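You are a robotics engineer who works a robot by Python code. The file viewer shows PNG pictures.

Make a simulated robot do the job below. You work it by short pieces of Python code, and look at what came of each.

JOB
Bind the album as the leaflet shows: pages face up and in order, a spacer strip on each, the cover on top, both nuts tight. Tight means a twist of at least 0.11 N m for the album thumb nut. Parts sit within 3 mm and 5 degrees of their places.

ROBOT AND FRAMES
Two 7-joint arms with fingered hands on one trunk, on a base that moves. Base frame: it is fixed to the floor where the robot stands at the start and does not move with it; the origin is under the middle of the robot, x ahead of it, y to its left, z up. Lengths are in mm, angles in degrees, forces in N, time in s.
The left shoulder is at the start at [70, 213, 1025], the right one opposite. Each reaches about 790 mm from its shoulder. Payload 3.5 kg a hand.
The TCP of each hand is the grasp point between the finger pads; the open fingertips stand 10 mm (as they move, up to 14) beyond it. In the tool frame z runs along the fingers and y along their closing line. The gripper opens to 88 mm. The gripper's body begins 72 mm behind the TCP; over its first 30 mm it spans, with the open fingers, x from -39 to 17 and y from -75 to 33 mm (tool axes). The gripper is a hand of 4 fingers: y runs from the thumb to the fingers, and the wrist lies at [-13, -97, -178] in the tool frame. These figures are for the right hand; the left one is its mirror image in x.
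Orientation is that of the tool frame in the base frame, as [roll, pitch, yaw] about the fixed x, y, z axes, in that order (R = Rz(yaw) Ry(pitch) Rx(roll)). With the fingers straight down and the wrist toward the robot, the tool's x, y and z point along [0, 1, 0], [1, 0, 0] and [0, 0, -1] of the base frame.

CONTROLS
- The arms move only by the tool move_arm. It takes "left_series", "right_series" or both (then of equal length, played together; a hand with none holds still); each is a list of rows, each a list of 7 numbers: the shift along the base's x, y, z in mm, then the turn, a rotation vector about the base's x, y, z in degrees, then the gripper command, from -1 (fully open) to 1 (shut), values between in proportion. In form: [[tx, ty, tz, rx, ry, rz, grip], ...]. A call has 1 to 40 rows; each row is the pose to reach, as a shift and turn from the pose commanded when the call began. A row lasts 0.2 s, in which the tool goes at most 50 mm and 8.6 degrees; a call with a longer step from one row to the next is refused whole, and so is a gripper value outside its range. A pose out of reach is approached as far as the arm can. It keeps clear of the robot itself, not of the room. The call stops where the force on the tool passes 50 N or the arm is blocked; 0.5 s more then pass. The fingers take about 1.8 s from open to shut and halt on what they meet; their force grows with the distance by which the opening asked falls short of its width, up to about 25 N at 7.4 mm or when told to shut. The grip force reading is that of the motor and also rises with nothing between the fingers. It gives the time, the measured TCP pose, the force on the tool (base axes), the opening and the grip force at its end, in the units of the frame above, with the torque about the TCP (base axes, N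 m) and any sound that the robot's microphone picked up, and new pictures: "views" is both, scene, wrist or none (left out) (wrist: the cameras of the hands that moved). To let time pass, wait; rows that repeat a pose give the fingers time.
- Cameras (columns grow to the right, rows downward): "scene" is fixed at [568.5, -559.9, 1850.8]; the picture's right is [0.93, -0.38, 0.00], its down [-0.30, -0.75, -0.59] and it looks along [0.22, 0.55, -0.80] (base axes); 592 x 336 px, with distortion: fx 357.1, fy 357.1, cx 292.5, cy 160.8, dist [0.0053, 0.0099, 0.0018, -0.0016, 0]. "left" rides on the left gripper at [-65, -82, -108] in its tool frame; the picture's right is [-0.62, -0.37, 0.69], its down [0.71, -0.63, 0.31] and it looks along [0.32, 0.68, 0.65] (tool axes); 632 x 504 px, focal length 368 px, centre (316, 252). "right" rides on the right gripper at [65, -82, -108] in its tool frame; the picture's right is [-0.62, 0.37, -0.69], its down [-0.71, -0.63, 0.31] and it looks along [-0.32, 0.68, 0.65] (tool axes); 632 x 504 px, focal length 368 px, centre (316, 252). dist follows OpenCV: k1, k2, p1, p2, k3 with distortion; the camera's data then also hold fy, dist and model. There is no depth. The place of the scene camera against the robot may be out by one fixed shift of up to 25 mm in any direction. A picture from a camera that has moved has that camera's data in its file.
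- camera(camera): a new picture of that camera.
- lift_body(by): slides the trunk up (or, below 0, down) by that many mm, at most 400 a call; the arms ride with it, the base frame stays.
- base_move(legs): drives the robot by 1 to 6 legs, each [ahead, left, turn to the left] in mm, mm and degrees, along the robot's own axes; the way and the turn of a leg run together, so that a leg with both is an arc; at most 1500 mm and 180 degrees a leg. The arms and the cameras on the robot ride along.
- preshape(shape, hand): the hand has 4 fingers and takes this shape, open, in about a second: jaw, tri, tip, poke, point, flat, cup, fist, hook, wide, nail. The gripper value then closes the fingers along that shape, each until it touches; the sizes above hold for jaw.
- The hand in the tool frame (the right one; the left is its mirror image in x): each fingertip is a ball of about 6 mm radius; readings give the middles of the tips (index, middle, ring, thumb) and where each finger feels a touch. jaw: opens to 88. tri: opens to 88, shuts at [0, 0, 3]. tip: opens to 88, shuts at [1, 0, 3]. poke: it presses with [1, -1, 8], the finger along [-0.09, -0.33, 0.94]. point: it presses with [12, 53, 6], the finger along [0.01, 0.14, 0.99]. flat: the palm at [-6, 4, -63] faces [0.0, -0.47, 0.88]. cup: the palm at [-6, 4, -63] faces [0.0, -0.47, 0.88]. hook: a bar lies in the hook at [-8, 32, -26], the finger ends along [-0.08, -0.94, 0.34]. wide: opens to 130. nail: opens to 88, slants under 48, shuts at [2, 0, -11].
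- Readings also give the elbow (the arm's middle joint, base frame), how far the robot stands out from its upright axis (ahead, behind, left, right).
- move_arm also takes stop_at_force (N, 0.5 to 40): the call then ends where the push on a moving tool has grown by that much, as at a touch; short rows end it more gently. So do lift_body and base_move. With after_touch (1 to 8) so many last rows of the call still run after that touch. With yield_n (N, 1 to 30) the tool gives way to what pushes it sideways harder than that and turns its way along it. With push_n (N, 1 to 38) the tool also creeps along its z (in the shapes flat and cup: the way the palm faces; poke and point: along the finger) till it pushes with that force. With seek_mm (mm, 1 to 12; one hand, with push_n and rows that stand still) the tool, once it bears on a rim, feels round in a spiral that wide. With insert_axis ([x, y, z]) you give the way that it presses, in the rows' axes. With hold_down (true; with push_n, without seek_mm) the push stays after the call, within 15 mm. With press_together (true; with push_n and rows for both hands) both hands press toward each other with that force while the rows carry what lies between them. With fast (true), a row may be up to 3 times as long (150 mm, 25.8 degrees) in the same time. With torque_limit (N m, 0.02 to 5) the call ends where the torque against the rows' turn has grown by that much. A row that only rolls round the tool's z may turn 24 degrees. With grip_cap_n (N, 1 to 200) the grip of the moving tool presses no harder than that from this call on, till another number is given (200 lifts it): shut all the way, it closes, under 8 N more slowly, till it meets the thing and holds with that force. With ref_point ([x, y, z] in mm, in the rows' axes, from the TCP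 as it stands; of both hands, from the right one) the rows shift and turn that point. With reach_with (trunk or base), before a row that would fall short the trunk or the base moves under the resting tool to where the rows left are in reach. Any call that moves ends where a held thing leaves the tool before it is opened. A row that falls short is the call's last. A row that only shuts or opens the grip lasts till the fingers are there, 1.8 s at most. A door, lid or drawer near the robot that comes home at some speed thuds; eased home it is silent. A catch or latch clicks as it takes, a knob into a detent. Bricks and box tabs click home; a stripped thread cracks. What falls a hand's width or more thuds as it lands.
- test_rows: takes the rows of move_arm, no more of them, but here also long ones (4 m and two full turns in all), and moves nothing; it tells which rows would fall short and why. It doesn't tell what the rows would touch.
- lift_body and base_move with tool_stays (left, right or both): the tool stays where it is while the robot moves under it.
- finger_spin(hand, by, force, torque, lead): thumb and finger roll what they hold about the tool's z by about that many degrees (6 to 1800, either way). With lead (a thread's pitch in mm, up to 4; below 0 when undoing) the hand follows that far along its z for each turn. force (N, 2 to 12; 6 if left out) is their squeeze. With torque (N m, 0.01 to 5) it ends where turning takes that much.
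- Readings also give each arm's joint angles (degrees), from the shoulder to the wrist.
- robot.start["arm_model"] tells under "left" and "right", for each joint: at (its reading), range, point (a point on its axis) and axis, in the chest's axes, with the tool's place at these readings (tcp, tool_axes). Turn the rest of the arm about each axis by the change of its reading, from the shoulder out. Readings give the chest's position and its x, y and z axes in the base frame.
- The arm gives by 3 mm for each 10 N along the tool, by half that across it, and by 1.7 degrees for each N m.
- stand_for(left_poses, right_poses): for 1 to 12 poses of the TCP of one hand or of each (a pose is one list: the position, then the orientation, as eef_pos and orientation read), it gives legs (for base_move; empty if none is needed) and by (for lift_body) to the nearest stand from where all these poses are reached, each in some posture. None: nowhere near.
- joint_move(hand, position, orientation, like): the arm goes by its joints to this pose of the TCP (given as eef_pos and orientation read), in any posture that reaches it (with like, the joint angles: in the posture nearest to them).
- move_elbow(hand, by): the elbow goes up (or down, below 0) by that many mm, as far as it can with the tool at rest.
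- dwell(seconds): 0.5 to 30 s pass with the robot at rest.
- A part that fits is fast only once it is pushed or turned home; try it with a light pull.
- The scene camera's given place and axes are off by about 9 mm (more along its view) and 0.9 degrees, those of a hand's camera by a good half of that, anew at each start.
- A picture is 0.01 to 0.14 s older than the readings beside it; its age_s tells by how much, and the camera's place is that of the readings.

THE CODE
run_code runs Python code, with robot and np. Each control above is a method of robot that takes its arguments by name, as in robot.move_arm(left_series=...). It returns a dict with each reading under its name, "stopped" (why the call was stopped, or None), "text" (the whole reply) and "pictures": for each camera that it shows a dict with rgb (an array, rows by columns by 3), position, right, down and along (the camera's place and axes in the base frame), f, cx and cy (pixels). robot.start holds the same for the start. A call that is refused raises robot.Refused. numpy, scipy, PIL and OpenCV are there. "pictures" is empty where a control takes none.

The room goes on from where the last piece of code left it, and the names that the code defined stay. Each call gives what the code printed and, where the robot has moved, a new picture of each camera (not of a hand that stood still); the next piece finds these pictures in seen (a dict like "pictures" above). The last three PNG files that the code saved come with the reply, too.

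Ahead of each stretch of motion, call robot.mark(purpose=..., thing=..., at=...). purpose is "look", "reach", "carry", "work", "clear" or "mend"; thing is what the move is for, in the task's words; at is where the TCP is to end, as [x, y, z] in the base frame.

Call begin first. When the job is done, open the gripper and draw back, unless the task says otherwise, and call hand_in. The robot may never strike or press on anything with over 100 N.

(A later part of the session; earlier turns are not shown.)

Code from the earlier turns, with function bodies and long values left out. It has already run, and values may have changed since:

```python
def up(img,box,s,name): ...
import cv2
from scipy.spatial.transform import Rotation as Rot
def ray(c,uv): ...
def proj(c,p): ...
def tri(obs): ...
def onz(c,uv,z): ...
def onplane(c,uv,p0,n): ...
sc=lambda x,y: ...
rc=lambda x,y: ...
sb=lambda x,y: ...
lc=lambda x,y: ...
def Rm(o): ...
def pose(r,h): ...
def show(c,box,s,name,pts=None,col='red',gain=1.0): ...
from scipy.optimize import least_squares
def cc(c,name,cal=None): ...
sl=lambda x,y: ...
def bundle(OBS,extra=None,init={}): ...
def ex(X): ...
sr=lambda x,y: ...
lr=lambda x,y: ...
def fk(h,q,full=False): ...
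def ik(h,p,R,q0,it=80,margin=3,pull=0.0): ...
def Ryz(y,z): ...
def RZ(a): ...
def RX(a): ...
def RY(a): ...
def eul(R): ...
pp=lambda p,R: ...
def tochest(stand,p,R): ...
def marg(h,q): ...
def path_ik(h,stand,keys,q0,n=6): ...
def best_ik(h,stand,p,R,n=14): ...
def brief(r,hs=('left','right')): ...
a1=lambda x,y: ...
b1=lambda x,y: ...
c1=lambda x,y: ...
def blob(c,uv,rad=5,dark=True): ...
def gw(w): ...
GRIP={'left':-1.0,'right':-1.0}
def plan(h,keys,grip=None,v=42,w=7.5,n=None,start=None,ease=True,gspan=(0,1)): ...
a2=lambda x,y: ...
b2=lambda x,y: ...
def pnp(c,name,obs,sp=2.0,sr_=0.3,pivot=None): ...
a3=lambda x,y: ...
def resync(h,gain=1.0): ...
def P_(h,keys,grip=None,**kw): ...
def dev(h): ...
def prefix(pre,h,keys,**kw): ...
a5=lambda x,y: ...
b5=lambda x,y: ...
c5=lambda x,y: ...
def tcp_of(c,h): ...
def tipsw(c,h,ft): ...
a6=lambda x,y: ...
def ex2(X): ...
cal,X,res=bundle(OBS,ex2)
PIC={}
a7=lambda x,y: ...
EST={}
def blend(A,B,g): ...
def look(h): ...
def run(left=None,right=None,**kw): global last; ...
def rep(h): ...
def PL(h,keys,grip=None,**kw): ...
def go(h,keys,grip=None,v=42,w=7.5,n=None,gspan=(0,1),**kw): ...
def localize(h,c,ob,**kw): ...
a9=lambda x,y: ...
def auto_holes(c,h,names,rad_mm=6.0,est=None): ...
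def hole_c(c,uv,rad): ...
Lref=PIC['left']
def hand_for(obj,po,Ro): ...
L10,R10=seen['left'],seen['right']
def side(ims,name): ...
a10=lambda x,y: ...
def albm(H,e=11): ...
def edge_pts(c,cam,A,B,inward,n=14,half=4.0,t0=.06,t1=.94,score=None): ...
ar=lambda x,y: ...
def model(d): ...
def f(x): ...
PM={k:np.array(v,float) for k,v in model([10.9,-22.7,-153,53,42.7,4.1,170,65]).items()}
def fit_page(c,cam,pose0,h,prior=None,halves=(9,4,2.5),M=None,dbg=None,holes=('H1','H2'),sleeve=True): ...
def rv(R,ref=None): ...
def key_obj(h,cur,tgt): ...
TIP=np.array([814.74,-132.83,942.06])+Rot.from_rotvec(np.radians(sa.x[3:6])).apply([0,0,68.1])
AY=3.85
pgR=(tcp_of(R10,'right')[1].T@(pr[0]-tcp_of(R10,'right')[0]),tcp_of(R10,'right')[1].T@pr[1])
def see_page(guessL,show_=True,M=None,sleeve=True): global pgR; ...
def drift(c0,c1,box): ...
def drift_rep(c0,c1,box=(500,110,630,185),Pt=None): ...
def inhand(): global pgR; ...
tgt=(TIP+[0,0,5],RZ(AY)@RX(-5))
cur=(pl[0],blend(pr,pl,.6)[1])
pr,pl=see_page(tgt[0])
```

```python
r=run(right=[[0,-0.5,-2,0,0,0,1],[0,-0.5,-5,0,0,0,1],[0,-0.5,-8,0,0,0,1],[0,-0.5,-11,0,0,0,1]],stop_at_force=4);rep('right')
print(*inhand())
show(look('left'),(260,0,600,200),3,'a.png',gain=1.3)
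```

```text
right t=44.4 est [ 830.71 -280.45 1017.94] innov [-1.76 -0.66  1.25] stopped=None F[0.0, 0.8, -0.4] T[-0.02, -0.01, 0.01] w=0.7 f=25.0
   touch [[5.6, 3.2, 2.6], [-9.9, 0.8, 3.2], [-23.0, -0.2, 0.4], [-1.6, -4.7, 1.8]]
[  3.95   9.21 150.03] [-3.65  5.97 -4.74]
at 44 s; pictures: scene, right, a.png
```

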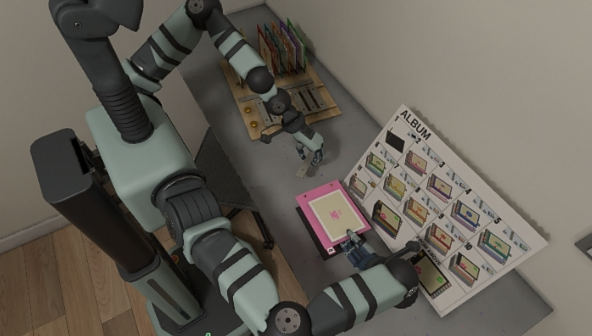

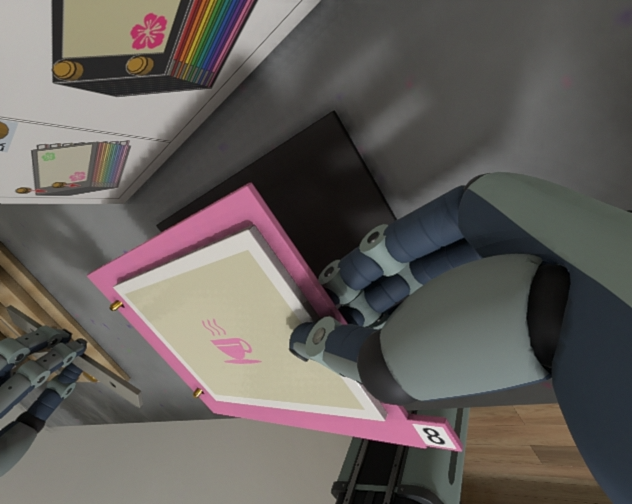

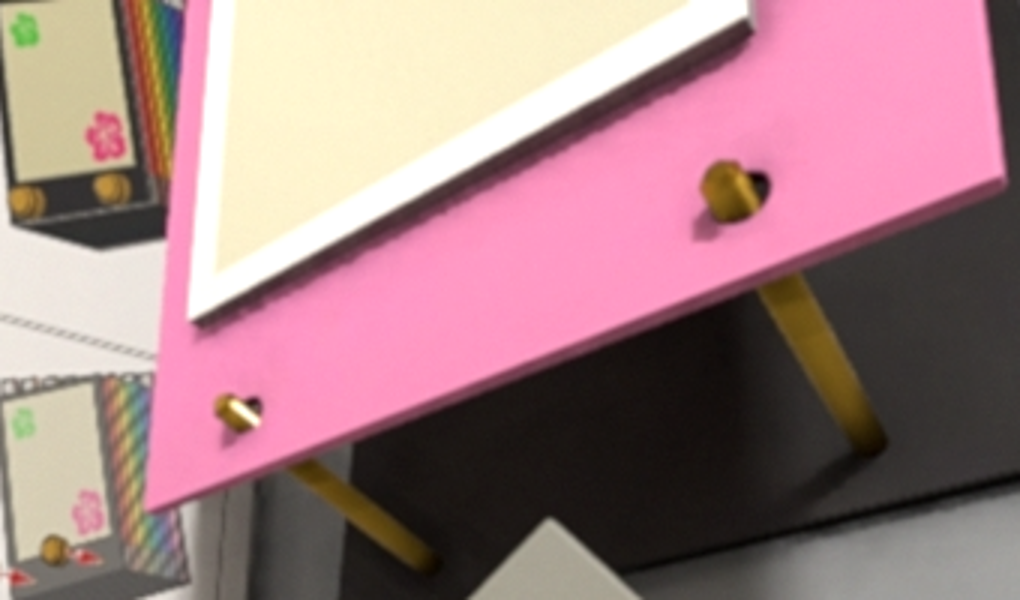

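```python
p,R=EST['right'];cur=(p+R@pgR[0],R@pgR[1]);print(cur[0],rv(cur[1],RZ(AY)),'hand axes z-comp',R[2])
k1=key_obj('right',cur,(cur[0]+[0,0,-18],RZ(AY)@RX(-7)))
k2=key_obj('right',cur,(np.r_[cur[0][:2],957],RZ(AY)@RX(-10.5)));print(k2[0],k2[1][2])
HANDPTS=np.array([[-9,34,-7],[-9,44,-30],[5,38,-29],[-23,40,-30],[-9,38,-70],[-35,33,-72],[15,33,-72]])
print('lowest',(k2[0]+HANDPTS@k2[1].T)[:,2])
rows=PL('right',[k1,k2],v=7,w=1.5);print(robot.test_rows(right_series=rows)['text'])
r=run(right=rows,stop_at_force=5);rep('right');print(r['right_joint angles'],*inhand())
show(look('left'),(260,0,632,230),2.6,'a.png',gain=1.3)
```

```text
[ 813.51 -131.69 1004.27] [-5.3   0.39 -0.34] hand axes z-comp [ 0.09 -1.   -0.03]
[ 831.42 -278.49  984.2 ] [ 0.09 -0.99 -0.12]
lowest [950.65 943.6  950.67 946.29 954.45 957.29 961.8 ]
every row is in reach
right fingertips at the last pose, as now bent (base frame): [[834.0, -275.0, 980.0], [820.0, -278.0, 979.0], [808.0, -282.0, 979.0], [829.0, -275.0, 992.0]]
right t=46.4 est [ 830.82 -278.56  984.23] innov [-2.42 -0.28  0.09] stopped=None F[-0.3, -0.4, 0.1] T[-0.06, 0.01, 0.02] w=1.2 f=25.1
   touch [[5.5, 3.4, 3.6], [-9.1, 1.9, 3.3], [-23.1, -0.1, 0.2], [-1.0, -5.1, 1.7]]
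[160.0, 82.0, 9.9, 90.6, 67.6, -52.6, 9.3] [  3.7   11.62 149.67] [-4.56  5.46 -4.73]
at 46 s; pictures: scene, right, a.png
```

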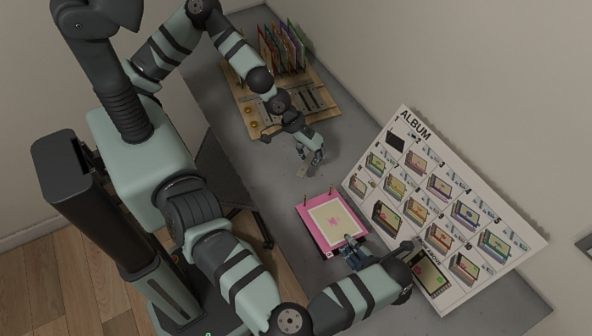

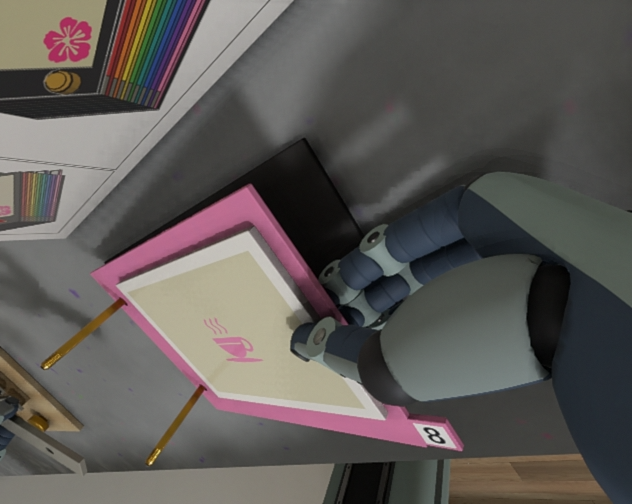

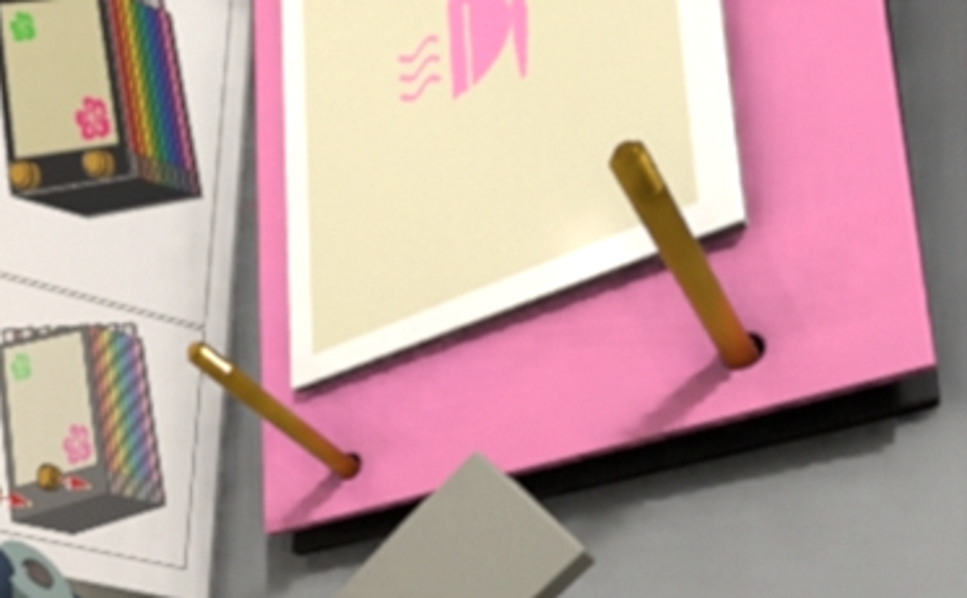

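```python
robot.mark(purpose='clear',thing='pink page 8',at=[790,-320,1050])
p,R=EST['right'];Ax=RZ(AY)@np.array([1.,0,0])
def pitch(R,a): return Rot.from_rotvec(-Ax*np.radians(a)).as_matrix()@R
def chain(h,segs):
    """segs: list of (keys,grip,kwargs); rows of one call"""
    p0,R0=EST[h];cur=(p0,R0);rows=[];g=GRIP[h];keep=GRIP[h]
    for keys,grip,kw in segs:
        GRIP[h]=g;rs=plan(h,keys,grip,start=cur,**kw);g=rs[-1][6]
        for r_ in rs:
            Rk=Rot.from_rotvec(r_[3:6],degrees=True).as_matrix()@cur[1]
            rows.append([float(x) for x in np.r_[cur[0]+r_[:3]-p0,rv(Rk@R0.T),r_[6]]])
        cur=(np.array(keys[-1][0],float),keys[-1][1])
    GRIP[h]=keep;return rows
R1_=pitch(R,10);Ry_=RZ(AY)@np.array([0,1.,0])
Rwatch=RZ(2)@Ryz([0,0,-1],[0,1,0]);pwatch=np.array([785,-315,1050.])
rows=chain('right',[([(p+[0,0,-1],pitch(R,3))],gw(12),dict(n=2,ease=False)),([(np.r_[p[:2],979],R1_)],gw(17),dict(n=2,ease=False)),
   ([(np.r_[p[:2],979]-Ry_*32,R1_)],None,dict(n=4,ease=False)),([(np.r_[p[:2],1000]-Ry_*45,R1_),(pwatch,Rwatch)],gw(12),dict(v=25,w=5))])
print(len(rows),robot.test_rows(right_series=rows)['text'])
r=run(right=rows);rep('right');print(r['right_joint angles'],[l for l in r['text'].split('\n') if 'sound' in l or 'hear' in l])
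L11=look('left');show(L11,(260,0,632,230),2.6,'a.png',gain=1.3);print(drift_rep(L10,L11,(505,150,630,200)))
```

```text
15 right hand would fall short: row 13, 14, 15 (row 13: joint 1, 5 at its end (1 is at the shoulder); short by 20.0 mm and 4.0 degrees; another posture of the arm reaches the last pose; with reach_with the robot looks for a place from which the rows are in reach)
right fingertips at the last pose, as now bent (base frame): [[788.0, -312.0, 1045.0], [774.0, -313.0, 1045.0], [761.0, -315.0, 1046.0], [783.0, -313.0, 1058.0]]
right t=49.4 est [ 820.04 -321.56 1031.68] innov [ 35.04  -6.56 -18.32] stopped=None F[0.4, 0.5, 0.2] T[0.01, 0.0, 0.04] w=12.1 f=0.1
[171.9, 77.5, 2.5, 82.7, 83.6, -58.4, 0.3] []
(array([-0.58,  2.56], dtype=float32), array([-2.26, -0.31]))
at 49 s; pictures: scene, right, a.png
```

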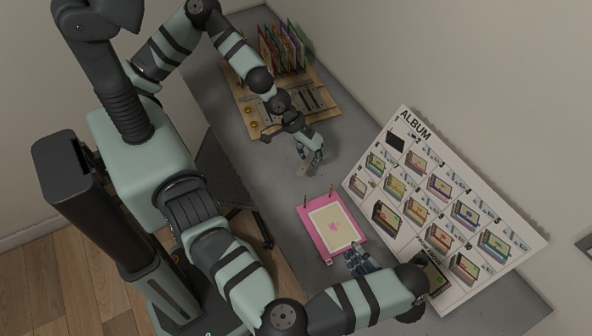

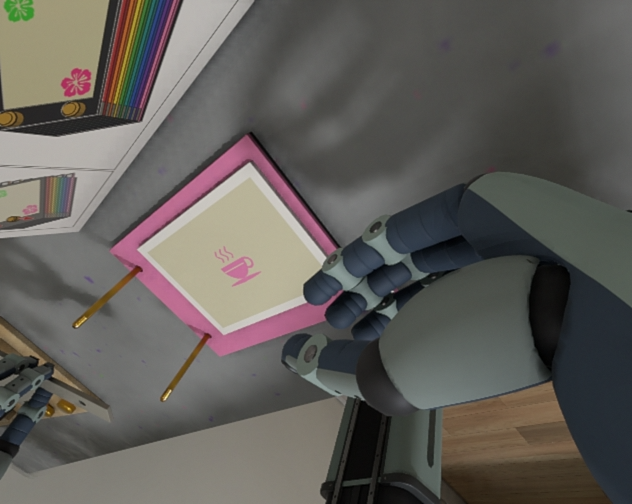

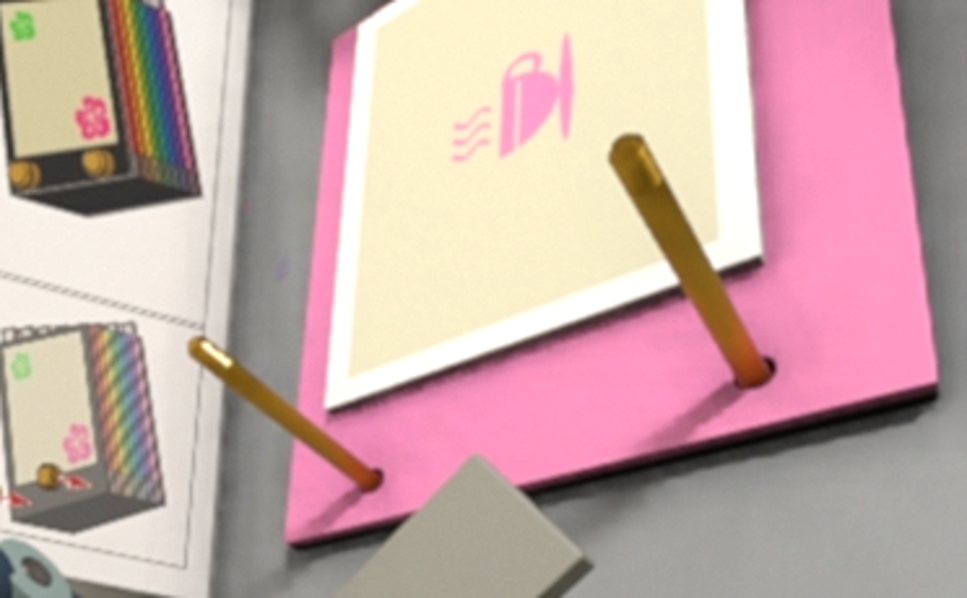

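```python
from scipy.ndimage import map_coordinates
def samp(img,pts): return np.stack([map_coordinates(img[...,k],[pts[...,1]-.5,pts[...,0]-.5],order=1,mode='nearest') for k in range(3)],-1)
def goldness(p): 
    s=p.sum(-1)+30;return (p[...,0]+p[...,1]-2*p[...,2])/s
def post_obs(c,cam,T,z0=2.5,z1=25,search=8,want_end=True):
    """centre line points and silhouette end of the post whose tip is predicted at T"""
    img=c['rgb'].astype(float);hv=T-cam['position'];hv[2]=0;hv/=np.linalg.norm(hv);sd=np.array([-hv[1],hv[0],0])
    zs=np.linspace(z0,z1,max(3,int((z1-z0)/1.5)));C=proj(cam,T-np.outer(zs,[0,0,1]));ax=C[0]-C[-1];ax/=np.linalg.norm(ax);nn=np.array([-ax[1],ax[0]])
    hw=np.abs((proj(cam,T-np.outer(zs,[0,0,1])+2.55*sd)-C)@nn)
    ss=np.arange(-search-12,search+12.01,.25)
    prof=samp(img,C[:,None,:]+ss[None,:,None]*nn);G=np.linalg.norm(prof[:,4:]-prof[:,:-4],axis=2);s2_=ss[2:-2]
    gd=goldness(prof)
    offs=np.arange(-search,search+.01,.25)
    sc_=np.array([[np.sqrt(np.interp(o-h_,s2_,g)*np.interp(o+h_,s2_,g)) for o in offs] for g,h_ in zip(G,hw)])
    gi=np.array([np.interp(offs,ss,np.convolve(g,np.ones(9)/9,'same')) for g in gd])
    o0=offs[np.argmax((sc_*np.clip(gi,0.02,.5)).sum(0))];pts=[]
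    for g,h_,c_,z in zip(G,hw,C,zs):
        e=[]
        for sg_ in (-1,1):
            m=np.abs(s2_-(o0+sg_*h_))<1.6;gg=g[m];wv=np.clip(gg-.6*gg.max(),0,None);e.append(s2_[m]@wv/wv.sum())
        if abs((e[1]-e[0])/2/h_-1)<.22: pts.append((z,c_+nn*(e[0]+e[1])/2))
    end=None
    if want_end and pts:
        o=np.median([(u-proj(cam,T-[0,0,z]))@nn for z,u in pts[:5]])
        E0=proj(cam,T+1.6*hv)+o*nn;tt=np.arange(-search-2,search+2.01,.25)
        pr_=samp(img,E0+tt[:,None,None]*ax+np.array([-1,0,1.])[None,:,None]*nn).mean(1)
        bg=pr_[-4:].mean(0);fg=samp(img,np.array([u for z,u in pts[:4]])).mean(0)
        a=np.minimum(np.linalg.norm(pr_-bg,axis=1)/np.linalg.norm(fg-bg),1.)
        g=a[:-4]-a[4:];i=np.argmax(g);lo,hi=max(i-4,0),min(i+5,len(g));wv=np.clip(g[lo:hi]-.5*g[i],0,None)
        end=E0+ax*(tt[2:-2][lo:hi]@wv/wv.sum())
    return pts,end,hv
def tips_of(A): return [A[:3]+RZ(A[3])@[sx,0,0] for sx in (-40,40)]
def fit_album(c,h,A0,z1=25,posts=(0,1),ends=(0,1),z0=2.5,sig=(4,4,1.0,1.0),dbg=None,search=9):
    cam=cc(c,h);A=np.array(A0,float);A0=A.copy()
    for srch in (search,3):
        O=[(i,)+post_obs(c,cam,tips_of(A)[i],z0,z1,srch if i not in ends else max(srch,5),i in ends) for i in posts]
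        def f(x):
            r=list((x-A0)/sig);T=tips_of(x)
            for i,pts,end,hv in O:
                a=proj(cam,T[i]);t=proj(cam,T[i]-[0,0,20])-a;t/=np.linalg.norm(t)
                r+=[((u-a)[0]*t[1]-(u-a)[1]*t[0])/.6 for z,u in pts]
                if end is not None: r.append((end-proj(cam,T[i]+1.6*hv))@t/.4)
            return np.array(r)
        s_=least_squares(f,A,loss='cauchy',f_scale=2 if srch==3 else 8);A=s_.x
    if dbg is not None:
        for i,pts,end,hv in O: dbg+=[u for z,u in pts[::2]]+([end] if end is not None else [])
    return A,(np.abs(s_.fun[4:]).max().round(1),len(s_.fun)-4)
A=np.r_[TIP,AY]
d0=[];print('L10',fit_album(L10,'left',A,dbg=d0))
d1=[];A1,q=fit_album(L11,'left',A,dbg=d1);print('L11',A1,q)
R11=look('right');d2=[];print('R11',fit_album(R11,'right',A1,dbg=d2))
side([show(L10,(320,40,540,160),2.4,None,np.array(d0)),show(L11,(320,40,540,160),2.4,None,np.array(d1)),show(R11,(60,280,200,410),2.4,None,np.array(d2))],'a.png')
SM={'E1':[-65,-11,0],'E2':[-65,11,0],'F1':[65,-11,0],'F2':[65,11,0],'H1':[-40,0,0],'H2':[40,0,0]};SM={k:np.array(v,float) for k,v in SM.items()}
print(robot.test_rows(right_series=[[0,0,0,0,0,0,GRIP['right']]])['text'])
```

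```text
L10 (array([ 814.49, -131.92, 1010.41,    3.88]), (np.float64(0.9), 32))
L11 [ 813.21 -133.48 1010.44    3.45] (np.float64(0.7), 32)
R11 (array([ 813.78, -132.94, 1010.26,    4.  ]), (np.float64(0.6), 31))
every row is in reach
right fingertips at the last pose, as now bent (base frame): [[824.0, -320.0, 1020.0], [810.0, -322.0, 1019.0], [797.0, -326.0, 1019.0], [818.0, -318.0, 1045.0]]
at 49 s; pictures: scene, a.png
```

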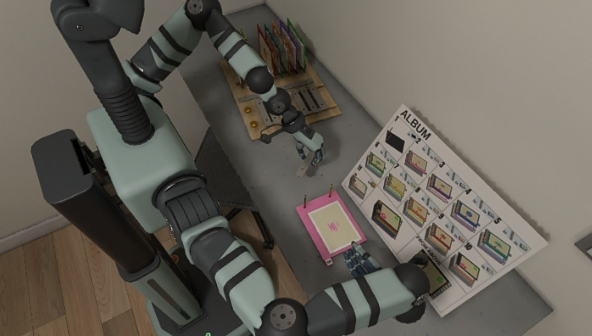

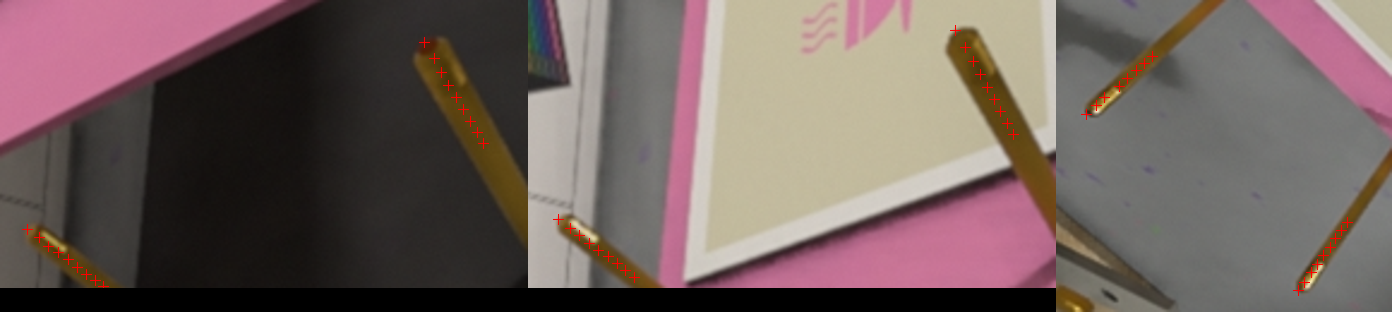

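```python
def fit_strip(c,h,pose0,halves=(10,4,2.5),dbg=None,use_hole=True,prior_R=None,span=(.02,.40),far=True):
    cam=cc(c,h);po,Ro=pose0;img=c['rgb'].astype(float);ex_,ey_=np.array([1.,0,0]),np.array([0,1.,0]);Rpri=Ro if prior_R is None else prior_R
    M=dict(SM);M['E2b']=SM['E2']-[0,0,4];M['F2b']=SM['F2']-[0,0,4]
    E=[('E1','F1',ey_,span[0],span[1]),('E2','F2',-ey_,span[0],span[1]),('E1','E2',ex_,.12,.88)]
    for it,half in enumerate(halves):
        W={k:po+Ro@v for k,v in M.items()};D=[]
        col=np.median(samp(img,proj(cam,np.array([po+Ro@[x,y,0] for x in (-56,-50,-30,-24) for y in (-4,0,4)]))),axis=0)
        for a,b,inw,t0,t1 in E:
            for uv,g in edge_pts(c,cam,W[a],W[b],Ro@inw,n=12 if a[0]!=b[0] else 7,half=half,t0=t0,t1=t1,score=lambda p:-np.minimum(np.linalg.norm(p-col,axis=1),35)): D.append((a,b,uv))
        Hh=[]
        if use_hole:
            uv=proj(cam,W['H1']);d=(W['H1']-cam['position'])@cam['along'];Hh.append(('H1',hole_c(c,uv,(6. if it else 7.5)*cam['f']/d)))
        A_=np.array([M[d[0]] for d in D]);B=np.array([M[d[1]] for d in D]);U=np.array([d[2] for d in D])
        def f(x):
            Rr_=Rot.from_rotvec(np.radians(x[3:])).as_matrix()@Ro;pp_=po+x[:3]
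            a=proj(cam,pp_+A_@Rr_.T);b=proj(cam,pp_+(A_+.3*(B-A_))@Rr_.T);t=b-a;t/=np.linalg.norm(t,axis=1)[:,None]
            r=list(((U-a)[:,0]*t[:,1]-(U-a)[:,1]*t[:,0])/.5)
            for k,uv in Hh: r+=list((proj(cam,pp_+Rr_@M[k])-uv)/.3)
            r+=list(rv(Rr_,Rpri)/[3,2,2]);r+=list(Rpri.T@(pp_-pose0[0])/[6,.5,.7])
            return np.array(r)
        s_=least_squares(f,np.zeros(6),loss='cauchy',f_scale=1.5 if it else 5)
        po=po+s_.x[:3];Ro=Rot.from_rotvec(np.radians(s_.x[3:])).as_matrix()@Ro
    if dbg is not None: dbg+=[d[2] for d in D]+[u for k,u in Hh]
    return (po,Ro),(np.median(np.abs(s_.fun)).round(2),int((np.abs(s_.fun)>2).sum()),len(s_.fun))
ST0=(np.array([-0.5,0,1.5]),np.diag([1.,-1,-1]))
def strip_inhand(c,h='left',st0=None,dbg=None,**kw):
    st0=st0 or ST0;p,R=tcp_of(c,h)
    ps,q=fit_strip(c,h,(p+R@st0[0],R@st0[1]),dbg=dbg,**kw)
    o=(R.T@(ps[0]-p),R.T@ps[1]);print('strip in hand',o[0],rv(o[1],ST0[1]),'H1',o[0]+o[1]@SM['H1'],q);return o,ps
ims=[]
for c in (Lref,L10,L11):
    d=[];o,ps=strip_inhand(c,dbg=d);print('   world',ps[0],ps[1][2])
    ims.append(show(c,(230,160,500,445),1.8,None,np.vstack([d,proj(cc(c,'left'),np.array([ps[0]+ps[1]@SM[k] for k in ('F1','F2')]))]),gain=1.3))
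side(ims,'a.png')
stL=o;ALB=np.array([813.3,-133.4,1010.3,3.7])
k=hand_for(stL,ALB[:3]+[0,0,13],RZ(ALB[3]))
EST['left']=blend(EST['left'],tcp_of(L11,'left'),.5)
rows=PL('left',[k],v=25,w=7);print(k[0],len(rows),robot.test_rows(left_series=rows)['text'])
```

```text
strip in hand [-0.61 -0.08  1.71] [ 2.67  0.17 -1.57] H1 [-40.6   -1.17   1.57] (np.float64(0.31), 0, 32)
   world [860.16 239.49 963.42] [-0.    0.05  1.  ]
strip in hand [-0.35 -0.72  2.09] [ 1.14  1.83 -2.08] H1 [-40.31  -2.16   0.8 ] (np.float64(0.23), 0, 36)
   world [ 827.4   -36.44 1017.75] [-0.03  0.02  1.  ]
strip in hand [ 0.28 -0.28  1.66] [-0.09 -0.85 -1.71] H1 [-39.7   -1.47   2.25] (np.float64(0.24), 2, 30)
   world [ 827.21  -35.65 1018.07] [ 0.02 -0.    1.  ]
[ 813.07 -133.71 1024.96] 8 every row is in reach
left fingertips at the last pose, as now bent (base frame): [[806.0, -146.0, 1024.0], [820.0, -146.0, 1024.0], [833.0, -125.0, 1080.0], [811.0, -114.0, 1025.0]]
at 49 s; pictures: scene, a.png
```

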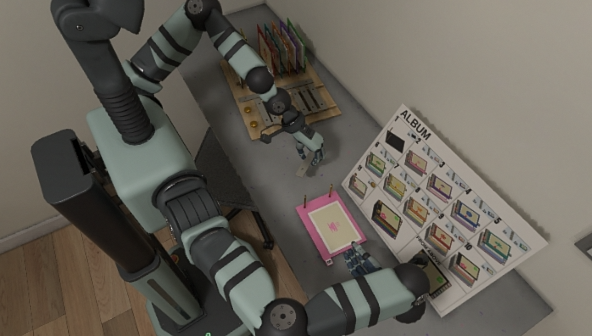

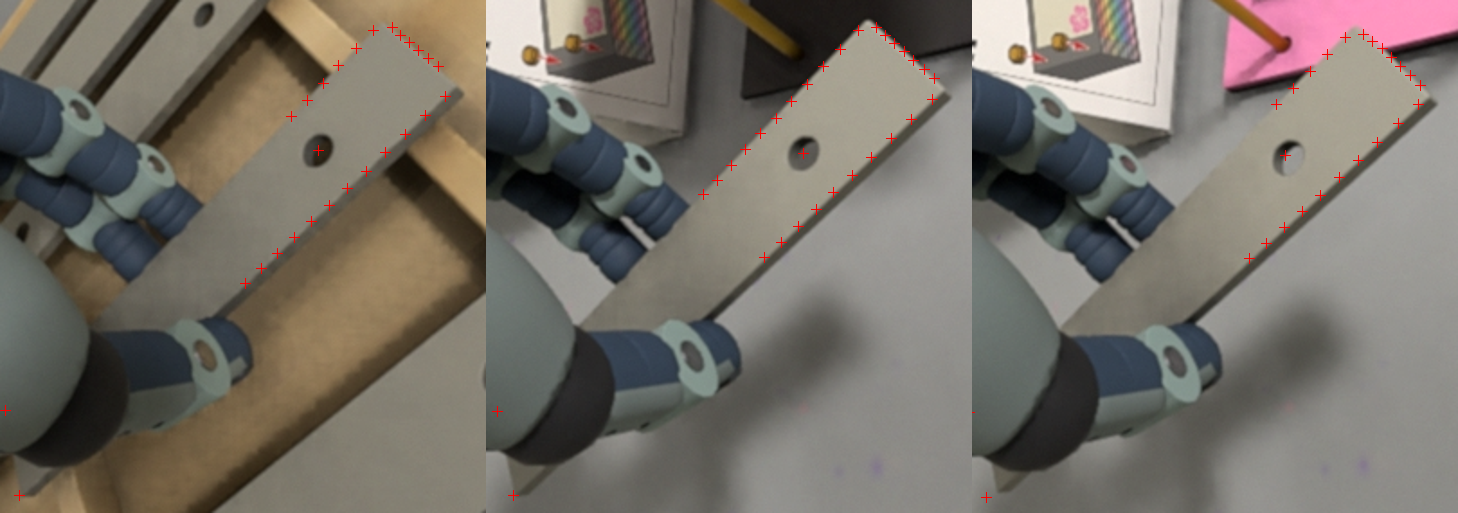

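```python
robot.mark(purpose='carry',thing='spacer strip',at=[813,-134,952])
stL=(np.array([-0.2,-0.4,1.8]),ST0[1]@Rot.from_rotvec([1,0.5,-1.8],degrees=True).as_matrix())
k=hand_for(stL,ALB[:3]+[0,0,13],RZ(ALB[3]))
mid=blend(EST['left'],k,.5)
r=go('left',[(mid[0]+[0,0,10],mid[1]),k],v=25,w=7);print(r['left_joint angles'])
L12=PIC['left'];R12=look('right')
side([show(L12,(230,130,560,445),2.4,None,gain=1.3),show(R12,(20,260,220,460),3.8,None,gain=1.3)],'a.png')
```

```text
left t=51.5 est [ 812.75 -132.59 1025.79] innov [-1.54  2.31  1.37] stopped=None F[0.2, 0.5, -0.6] T[0.0, -0.01, 0.01] w=17.5 f=4.1
   touch [[-6.3, 9.7, 3.6], [7.6, 10.7, 3.1], None, [-0.1, -11.9, 3.1]]
[121.8, -10.1, 66.1, 83.5, 20.3, -25.9, -67.7]
at 51 s; pictures: scene, left, a.png
```

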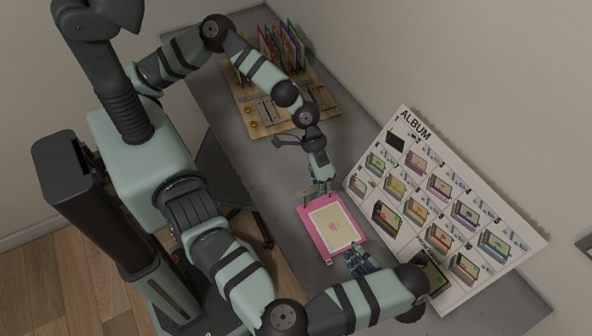

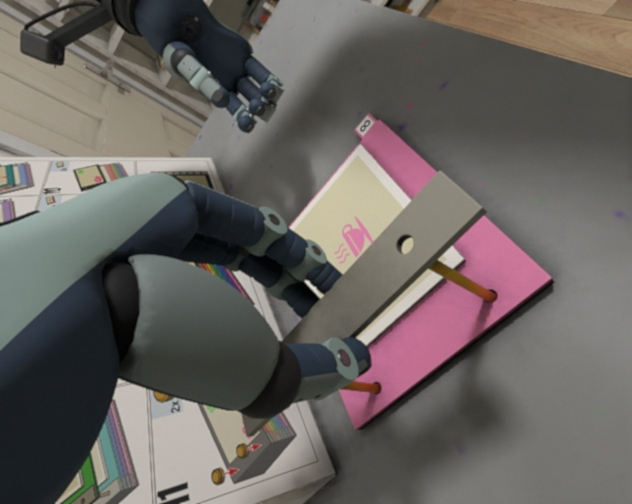

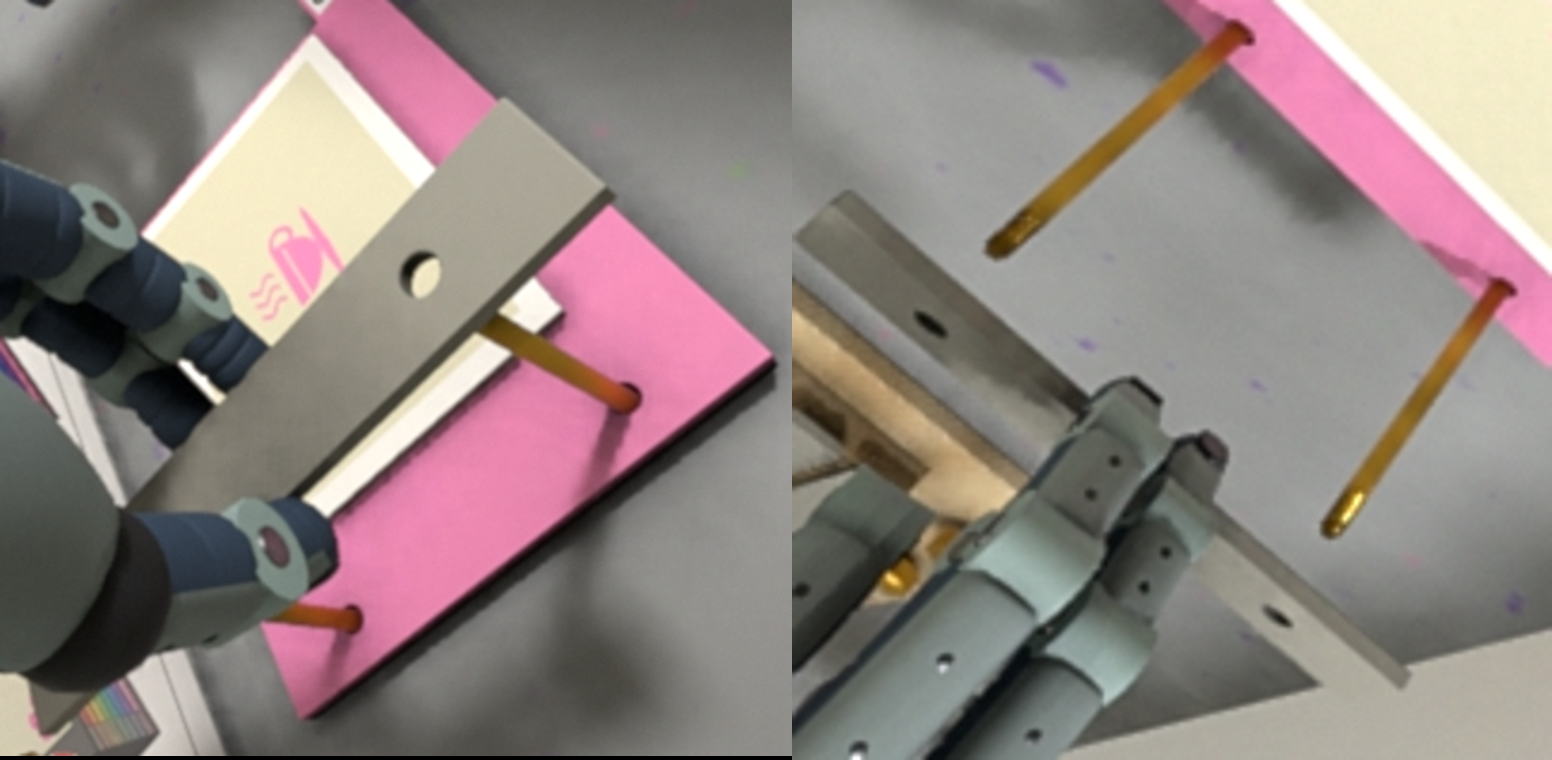

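```python
MASKL=np.zeros((504,632),np.uint8)
cv2.fillPoly(MASKL,[np.array([(0,200),(170,165),(285,200),(345,265),(440,160),(497,210),(378,335),(378,375),(325,408),(262,440),(235,440),(120,400),(40,504),(0,504)],np.int32)],1)
MASKR=np.zeros((504,632),np.uint8)
cv2.fillPoly(MASKR,[np.array([(632,190),(485,165),(370,205),(298,275),(300,322),(274,340),(280,375),(340,408),(410,425),(555,395),(580,504),(632,504)],np.int32)],1)
def masked(m,uv): return not(3<uv[0]<629 and 3<uv[1]<501) or m[int(uv[1]),int(uv[0])]>0
def line_res(cam,po,Ro,A_,B,U):
    a=proj(cam,po+A_@Ro.T);b=proj(cam,po+(A_+.1*(B-A_))@Ro.T);t=b-a;t/=np.linalg.norm(t,axis=1)[:,None]
    return (U-a)[:,0]*t[:,1]-(U-a)[:,1]*t[:,0]
def fit_flat(c,cam,pose0,mask,halves=(8,3.5,2.5),sr_=.3,dbg=None,M=None,sleeve=True):
    """a page that lies on the stack: mainly the white sleeve's rim and the card's outline"""
    M=M or PM;po,Ro=pose0;img=c['rgb'].astype(float);ex_,ey_=np.array([1.,0,0]),np.array([0,1.,0])
    E=[('TL','BL',-ey_,0),('TL','TR',-ex_,0),('BL','BR',ex_,0)]+([('sTL','sBL',-ey_,1),('sTL','sTR',-ex_,1),('sBL','sBR',ex_,1),('sTR','sBR',ey_,1)] if sleeve else [('TR','BR',ey_,0)])
    for it,half in enumerate(halves):
        W={k:po+Ro@v for k,v in M.items()};D=[]
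        cp=[u for u in proj(cam,np.array([po+Ro@[x,y,0] for x in (-58,-52,-25,-10,10,25,55) for y in (-3,5)])) if not masked(mask,u)]
        col=np.median(samp(img,np.array(cp)),axis=0)
        for a,b,inw,wh in E:
            sc_=(lambda p:p.min(1)) if wh else (lambda p:-np.minimum(np.linalg.norm(p-col,axis=1),50))
            for uv,g in edge_pts(c,cam,W[a],W[b],Ro@inw,n=18,half=half,t0=.03,t1=.97,score=sc_):
                if not masked(mask,uv): D.append((a,b,uv))
        A_=np.array([M[d[0]] for d in D]);B=np.array([M[d[1]] for d in D]);U=np.array([d[2] for d in D])
        def f(x):
            Rr_=Rot.from_rotvec(np.radians(x[3:])).as_matrix()@Ro
            return np.r_[line_res(cam,po+x[:3],Rr_,A_,B,U)/.5,rv(Rr_@pose0[1].T)/sr_,(po+x[:3]-pose0[0])/4]
        s_=least_squares(f,np.zeros(6),loss='cauchy',f_scale=1.5 if it else 4)
        po=po+s_.x[:3];Ro=Rot.from_rotvec(np.radians(s_.x[3:])).as_matrix()@Ro
    if dbg is not None: dbg+=[d[2] for d in D]
    return (po,Ro),(float(np.median(np.abs(s_.fun)).round(2)),int((np.abs(s_.fun)>2).sum()),len(s_.fun))
def xf_cam(cam,src,dst):
    Q=dst[1]@src[1].T;d=dict(cam);d['position']=dst[0]+Q@(cam['position']-src[0])
    for k in ('right','down','along'):d[k]=Q@cam[k]
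    return d
def strip_obs(c,cam,pose,half,mask=None):
    po,Ro=pose;img=c['rgb'].astype(float);ex_,ey_=np.array([1.,0,0]),np.array([0,1.,0]);W={k:po+Ro@v for k,v in SM.items()};D=[]
    for xs,E in (((-56,-50,-30,-24),[('E1','F1',ey_,.02,.40,12),('E2','F2',-ey_,.02,.40,12),('E1','E2',ex_,.12,.88,7)]),((54,57,60),[('E2','F2',-ey_,.88,.97,3),('F1','F2',-ex_,.8,.92,2)])):
        col=np.median(samp(img,proj(cam,np.array([po+Ro@[x,y,0] for x in xs for y in ((-4,0,4) if xs[0]<0 else (7,8.5))]))),axis=0)
        for a,b,inw,t0,t1,n in E:
            for uv,g in edge_pts(c,cam,W[a],W[b],Ro@inw,n=n,half=half,t0=t0,t1=t1,score=lambda p:-np.minimum(np.linalg.norm(p-col,axis=1),35)): D.append((a,b,uv))
    return np.array([SM[d[0]] for d in D]),np.array([SM[d[1]] for d in D]),np.array([d[2] for d in D])
def dark_blob(c,uv,rad,search):
    g=cv2.GaussianBlur(c['rgb'].astype(np.float32).mean(2),(0,0),1.2)-cv2.medianBlur(c['rgb'].mean(2).astype(np.uint8),9)
    x0,y0=int(uv[0]-search),int(uv[1]-search);p=g[y0:y0+2*search+1,x0:x0+2*search+1];i,j=np.unravel_index(np.argmin(p),p.shape)
    return hole_c(c,(x0+j+.5,y0+i+.5),rad)
def see_strip(ztop,show_=True,useR=True):
    global ALB,stL
    cR=look('right');cL=look('left');camR=cc(cR,'right');dR=[];dL=[]
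    A,qa=fit_album(cR,'right',ALB,z0=4,z1=min(25,1010-ztop-6),dbg=dR,sig=(3,3,.5,.6),search=7)
    pR_,q1=fit_flat(cR,camR,(np.r_[A[:2],ztop+A[2]-1010.3],RZ(A[3])),MASKR,sr_=.6)
    pL_,q2=fit_flat(cL,cc(cL,'left'),pR_,MASKL,dbg=dL,sr_=.25)
    camL=xf_cam(cc(cL,'left'),pL_,pR_)
    p,R=tcp_of(cL,'left');Q=pR_[1]@pL_[1].T;p=pR_[0]+Q@(p-pL_[0]);R=Q@R
    po,Ro=p+R@stL[0],R@stL[1]
    for it,half in enumerate((7,3.5,2.5)):
        A_,B,U=strip_obs(cL,camL,(po,Ro),half)
        HR=[(k,dark_blob(cR,proj(camR,po+Ro@SM[k]),5.5,4)) for k in ('H1','H2')] if it and useR else []
        def f(x):
            Rr_=Rot.from_rotvec(np.radians(x[3:])).as_matrix()@Ro;pp_=po+x[:3]
            r=list(line_res(camL,pp_,Rr_,A_,B,U)/.6)
            for k,uv in HR: r+=list((proj(camR,pp_+Rr_@SM[k])-uv)/.3)
            return np.r_[r,rv(R.T@Rr_,stL[1])/3,(R.T@(pp_-p)-stL[0])/[3,1.,1.]]
        s_=least_squares(f,np.zeros(6),loss='cauchy',f_scale=2 if it else 5)
        po=po+s_.x[:3];Ro=Rot.from_rotvec(np.radians(s_.x[3:])).as_matrix()@Ro
    stL=(R.T@(po-p),R.T@Ro);ALB=A;EST['left']=(p,R)
    print('album',A,qa,'page',RZ(A[3]).T@(pR_[0]-A[:3]),rv(pR_[1],RZ(A[3])),q1,'Lshift',pR_[0]-pL_[0],q2)
    print('strip in hand',stL[0],rv(stL[1],ST0[1]),'res',np.median(np.abs(s_.fun)).round(2),'holes',s_.fun[len(U):len(U)+2*len(HR)])
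    for k,sx in (('H1',-40),('H2',40)): print('  ',k,'- tip',RZ(A[3]).T@(po+Ro@SM[k]-A[:3])-[sx,0,0])
    print('   roll',rv(Ro,RZ(A[3]))[0].round(1))
    if show_:
        u=proj(camR,A[:3]).astype(int)
        side([show(cL,(230,130,600,445),1.5,None,np.vstack([dL,U]),gain=1.3),show(cR,(u[0]-85,u[1]-70,u[0]+85,u[1]+70),3.3,None,np.array(dR+[h_[1] for h_ in HR]),gain=1.3)],'a.png')
    return po,Ro
ps=see_strip(945.1)
```

```text
album [ 813.8  -133.17 1010.08    3.72] (np.float64(0.4), 29) page [ -0.48   0.47 -64.76] [-0.26 -0.11  0.09] (0.53, 1, 103) Lshift [-0.69  4.59  6.96] (0.2, 2, 65)
strip in hand [-0.74  1.01  3.96] [-1.83 -2.69  1.71] res 0.69 holes [ 0.02  8.91 -0.69 -3.93]
   H1 - tip [-2.38 -0.13 17.62]
   H2 - tip [-2.71  5.52 22.16]
   roll -1.0
at 51 s; pictures: a.png
```

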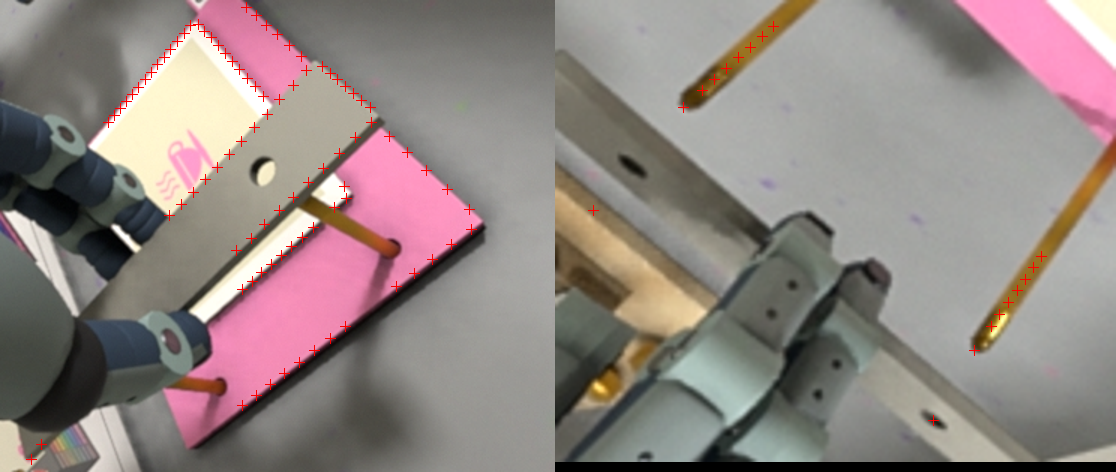

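```python
cL=PIC['left'];cR=PIC['right'];camL=cc(cL,'left');camR=cc(cR,'right')
stL=(np.array([-0.2,-0.4,1.8]),ST0[1]@Rot.from_rotvec([1,0.5,-1.8],degrees=True).as_matrix())
p,R=tcp_of(cL,'left');print(p)
print('pred holes',proj(camR,np.array([p+R@(stL[0]+stL[1]@SM[k]) for k in ('H1','H2')])),'seen',(20+(1277-792)/3.8,260+616/3.8),(20+(931-792)/3.8,260+323/3.8))
pg=(np.array([813.3,-132.7,945.3]),RZ(3.8))
Wp=np.array([pg[0]+pg[1]@v for v in PM.values()]+[np.r_[t[:2],z] for t in tips_of(ALB) for z in (945,960,975,990)])
side([show(cL,(280,100,570,440),2.6,None,proj(camL,Wp),gain=1.2),show(cR,(100,120,360,370),3,None,proj(camR,Wp),gain=1.2)],'a.png')
```

```text
[ 812.23 -131.59 1026.85]
pred holes [[147.89 421.16]
 [ 54.62 346.44]] seen (147.63157894736844, 422.10526315789474) (56.578947368421055, 345.0)
at 51 s; pictures: a.png
```

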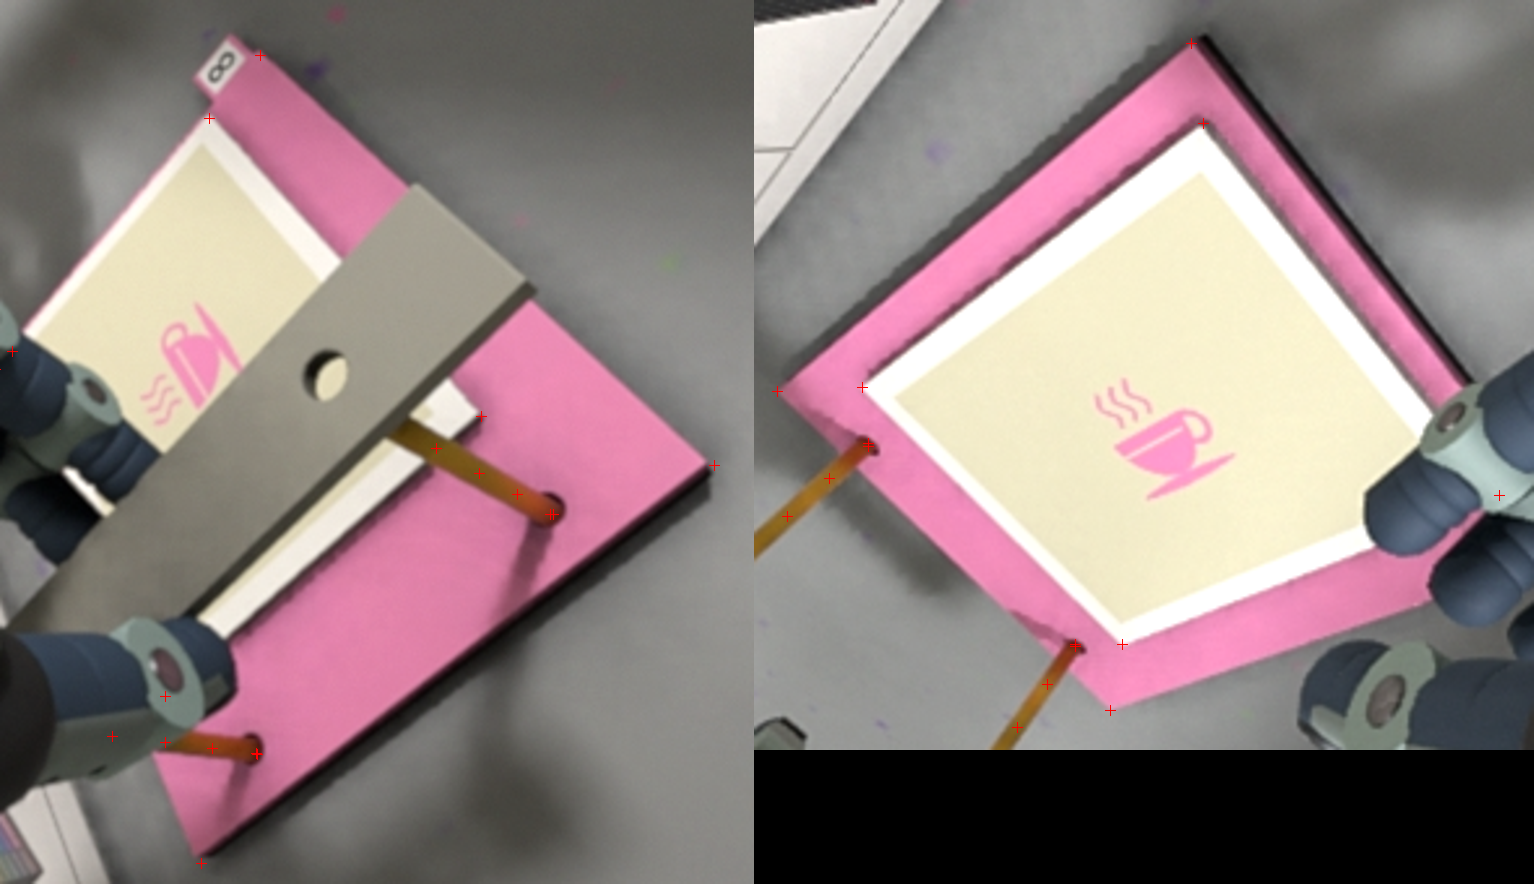

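```python
def fit_flat(c,cam,pose0,mask,halves=(6,3,2.5),sr_=.3,dbg=None,M=None,sleeve=True,sp=1.2,left=False):
    M=M or PM;po,Ro=pose0;img=c['rgb'].astype(float);ex_,ey_=np.array([1.,0,0]),np.array([0,1.,0])
    E=[('TL','BL',-ey_,0,.03,.97,12),('TL','TR',-ex_,0,.03,.97,12),('BL','BR',ex_,0,.03,.97,12)]
    E+=([('sTL','sBL',-ey_,1,.03,.97,12),('sTL','sTR',-ex_,1,.03,.97,12),('sBL','sBR',ex_,1,.03,.97,12),('sTR','sBR',ey_,1,.03,.97,12)] if sleeve else [('TR','BR',ey_,0,.03,.97,12)])
    if left: E.append(('TL','TR',-ex_,0,.015,.16,10))
    for it,half in enumerate(halves):
        W={k:po+Ro@v for k,v in M.items()};D=[]
        cp=[u for u in proj(cam,np.array([po+Ro@[x,y,0] for x in (-58,-52,-25,-10,10,25,55) for y in (-3,5)])) if not masked(mask,u)]
        col=np.median(samp(img,np.array(cp)),axis=0)
        for a,b,inw,wh,t0,t1,n in E:
            sc_=(lambda p:p.min(1)) if wh else (lambda p:-np.minimum(np.linalg.norm(p-col,axis=1),60))
            for uv,g in edge_pts(c,cam,W[a],W[b],Ro@inw,n=n,half=half,t0=t0,t1=t1,score=sc_):
                if not masked(mask,uv): D.append((a,b,uv))
        A_=np.array([M[d[0]] for d in D]);B=np.array([M[d[1]] for d in D]);U=np.array([d[2] for d in D])
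        def f(x):
            Rr_=Rot.from_rotvec(np.radians(x[3:])).as_matrix()@Ro
            r=line_res(cam,po+x[:3],Rr_,A_,B,U);s=.8 if it else 2.5
            r=np.sign(r)*s*np.sqrt(np.log1p((r/s)**2))/.8
            return np.r_[r,rv(Rr_@pose0[1].T)/sr_,(po+x[:3]-pose0[0])/sp]
        s_=least_squares(f,np.zeros(6))
        po=po+s_.x[:3];Ro=Rot.from_rotvec(np.radians(s_.x[3:])).as_matrix()@Ro
    if dbg is not None: dbg+=[d[2] for d in D]
    return (po,Ro),(float(np.median(np.abs(s_.fun)).round(2)),int((np.abs(s_.fun)>1.3).sum()),len(s_.fun))
import inspect
def see_strip(ztop,show_=True,useR=True):
    global ALB,stL
    cR=look('right');cL=look('left');camR=cc(cR,'right');dR=[];dL=[]
    A,qa=fit_album(cR,'right',ALB,z0=4,z1=min(25,1010-ztop-6),dbg=dR,sig=(3,3,.5,.6),search=7)
    pR_,q1=fit_flat(cR,camR,(np.r_[A[:2],ztop+A[2]-1010.3],RZ(A[3])),MASKR,sr_=.5,sp=.6)
    pL_,q2=fit_flat(cL,cc(cL,'left'),pR_,MASKL,dbg=dL,sr_=.2,sp=1.5,left=True)
    camL=xf_cam(cc(cL,'left'),pL_,pR_)
    p,R=tcp_of(cL,'left');Q=pR_[1]@pL_[1].T;p=pR_[0]+Q@(p-pL_[0]);R=Q@R
    po,Ro=p+R@stL[0],R@stL[1]
    for it,half in enumerate((7,3.5,2.5)):
        A_,B,U=strip_obs(cL,camL,(po,Ro),half)
        HR=[(k,dark_blob(cR,proj(camR,po+Ro@SM[k]),5.5,4)) for k in ('H1','H2')] if it and useR else []
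        def f(x):
            Rr_=Rot.from_rotvec(np.radians(x[3:])).as_matrix()@Ro;pp_=po+x[:3]
            r=list(line_res(camL,pp_,Rr_,A_,B,U)/.6)
            for k,uv in HR: r+=list((proj(camR,pp_+Rr_@SM[k])-uv)/.3)
            return np.r_[r,rv(R.T@Rr_,stL[1])/3,(R.T@(pp_-p)-stL[0])/[3,.7,.7]]
        s_=least_squares(f,np.zeros(6),loss='cauchy',f_scale=2 if it else 5)
        po=po+s_.x[:3];Ro=Rot.from_rotvec(np.radians(s_.x[3:])).as_matrix()@Ro
    stL=(R.T@(po-p),R.T@Ro);ALB=A;EST['left']=(p,R)
    print('album',A,qa,'page',RZ(A[3]).T@(pR_[0]-A[:3]),rv(pR_[1],RZ(A[3])),q1,'Lshift',pR_[0]-pL_[0],q2)
    print('strip in hand',stL[0],rv(stL[1],ST0[1]),'res',np.median(np.abs(s_.fun)).round(2),'holes',s_.fun[len(U):len(U)+2*len(HR)])
    for k,sx in (('H1',-40),('H2',40)): print('  ',k,'- tip',RZ(A[3]).T@(po+Ro@SM[k]-A[:3])-[sx,0,0])
    print('   roll',rv(Ro,RZ(A[3]))[0].round(1))
    if show_:
        u=proj(camR,A[:3]).astype(int)
        side([show(cL,(230,130,600,445),1.5,None,np.vstack([dL,U]),gain=1.3),show(cR,(u[0]-85,u[1]-70,u[0]+85,u[1]+70),3.3,None,np.array(dR+[h_[1] for h_ in HR]),gain=1.3)],'a.png')
    return po,Ro
ps=see_strip(945.1)
```

```text
album [ 813.77 -133.03 1010.      3.78] (np.float64(0.5), 29) page [ -0.4    0.33 -64.67] [-0.27 -0.02  0.02] (0.3, 0, 71) Lshift [-0.27  1.69  0.11] (0.46, 0, 51)
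strip in hand [-0.39  0.09  2.54] [ 1.76  1.84 -1.72] res 0.28 holes [-2.53 -1.04 -1.25 -1.3 ]
   H1 - tip [-1.75  2.92 15.46]
   H2 - tip [-1.78  3.59 13.38]
   roll 0.7
at 51 s; pictures: a.png
```

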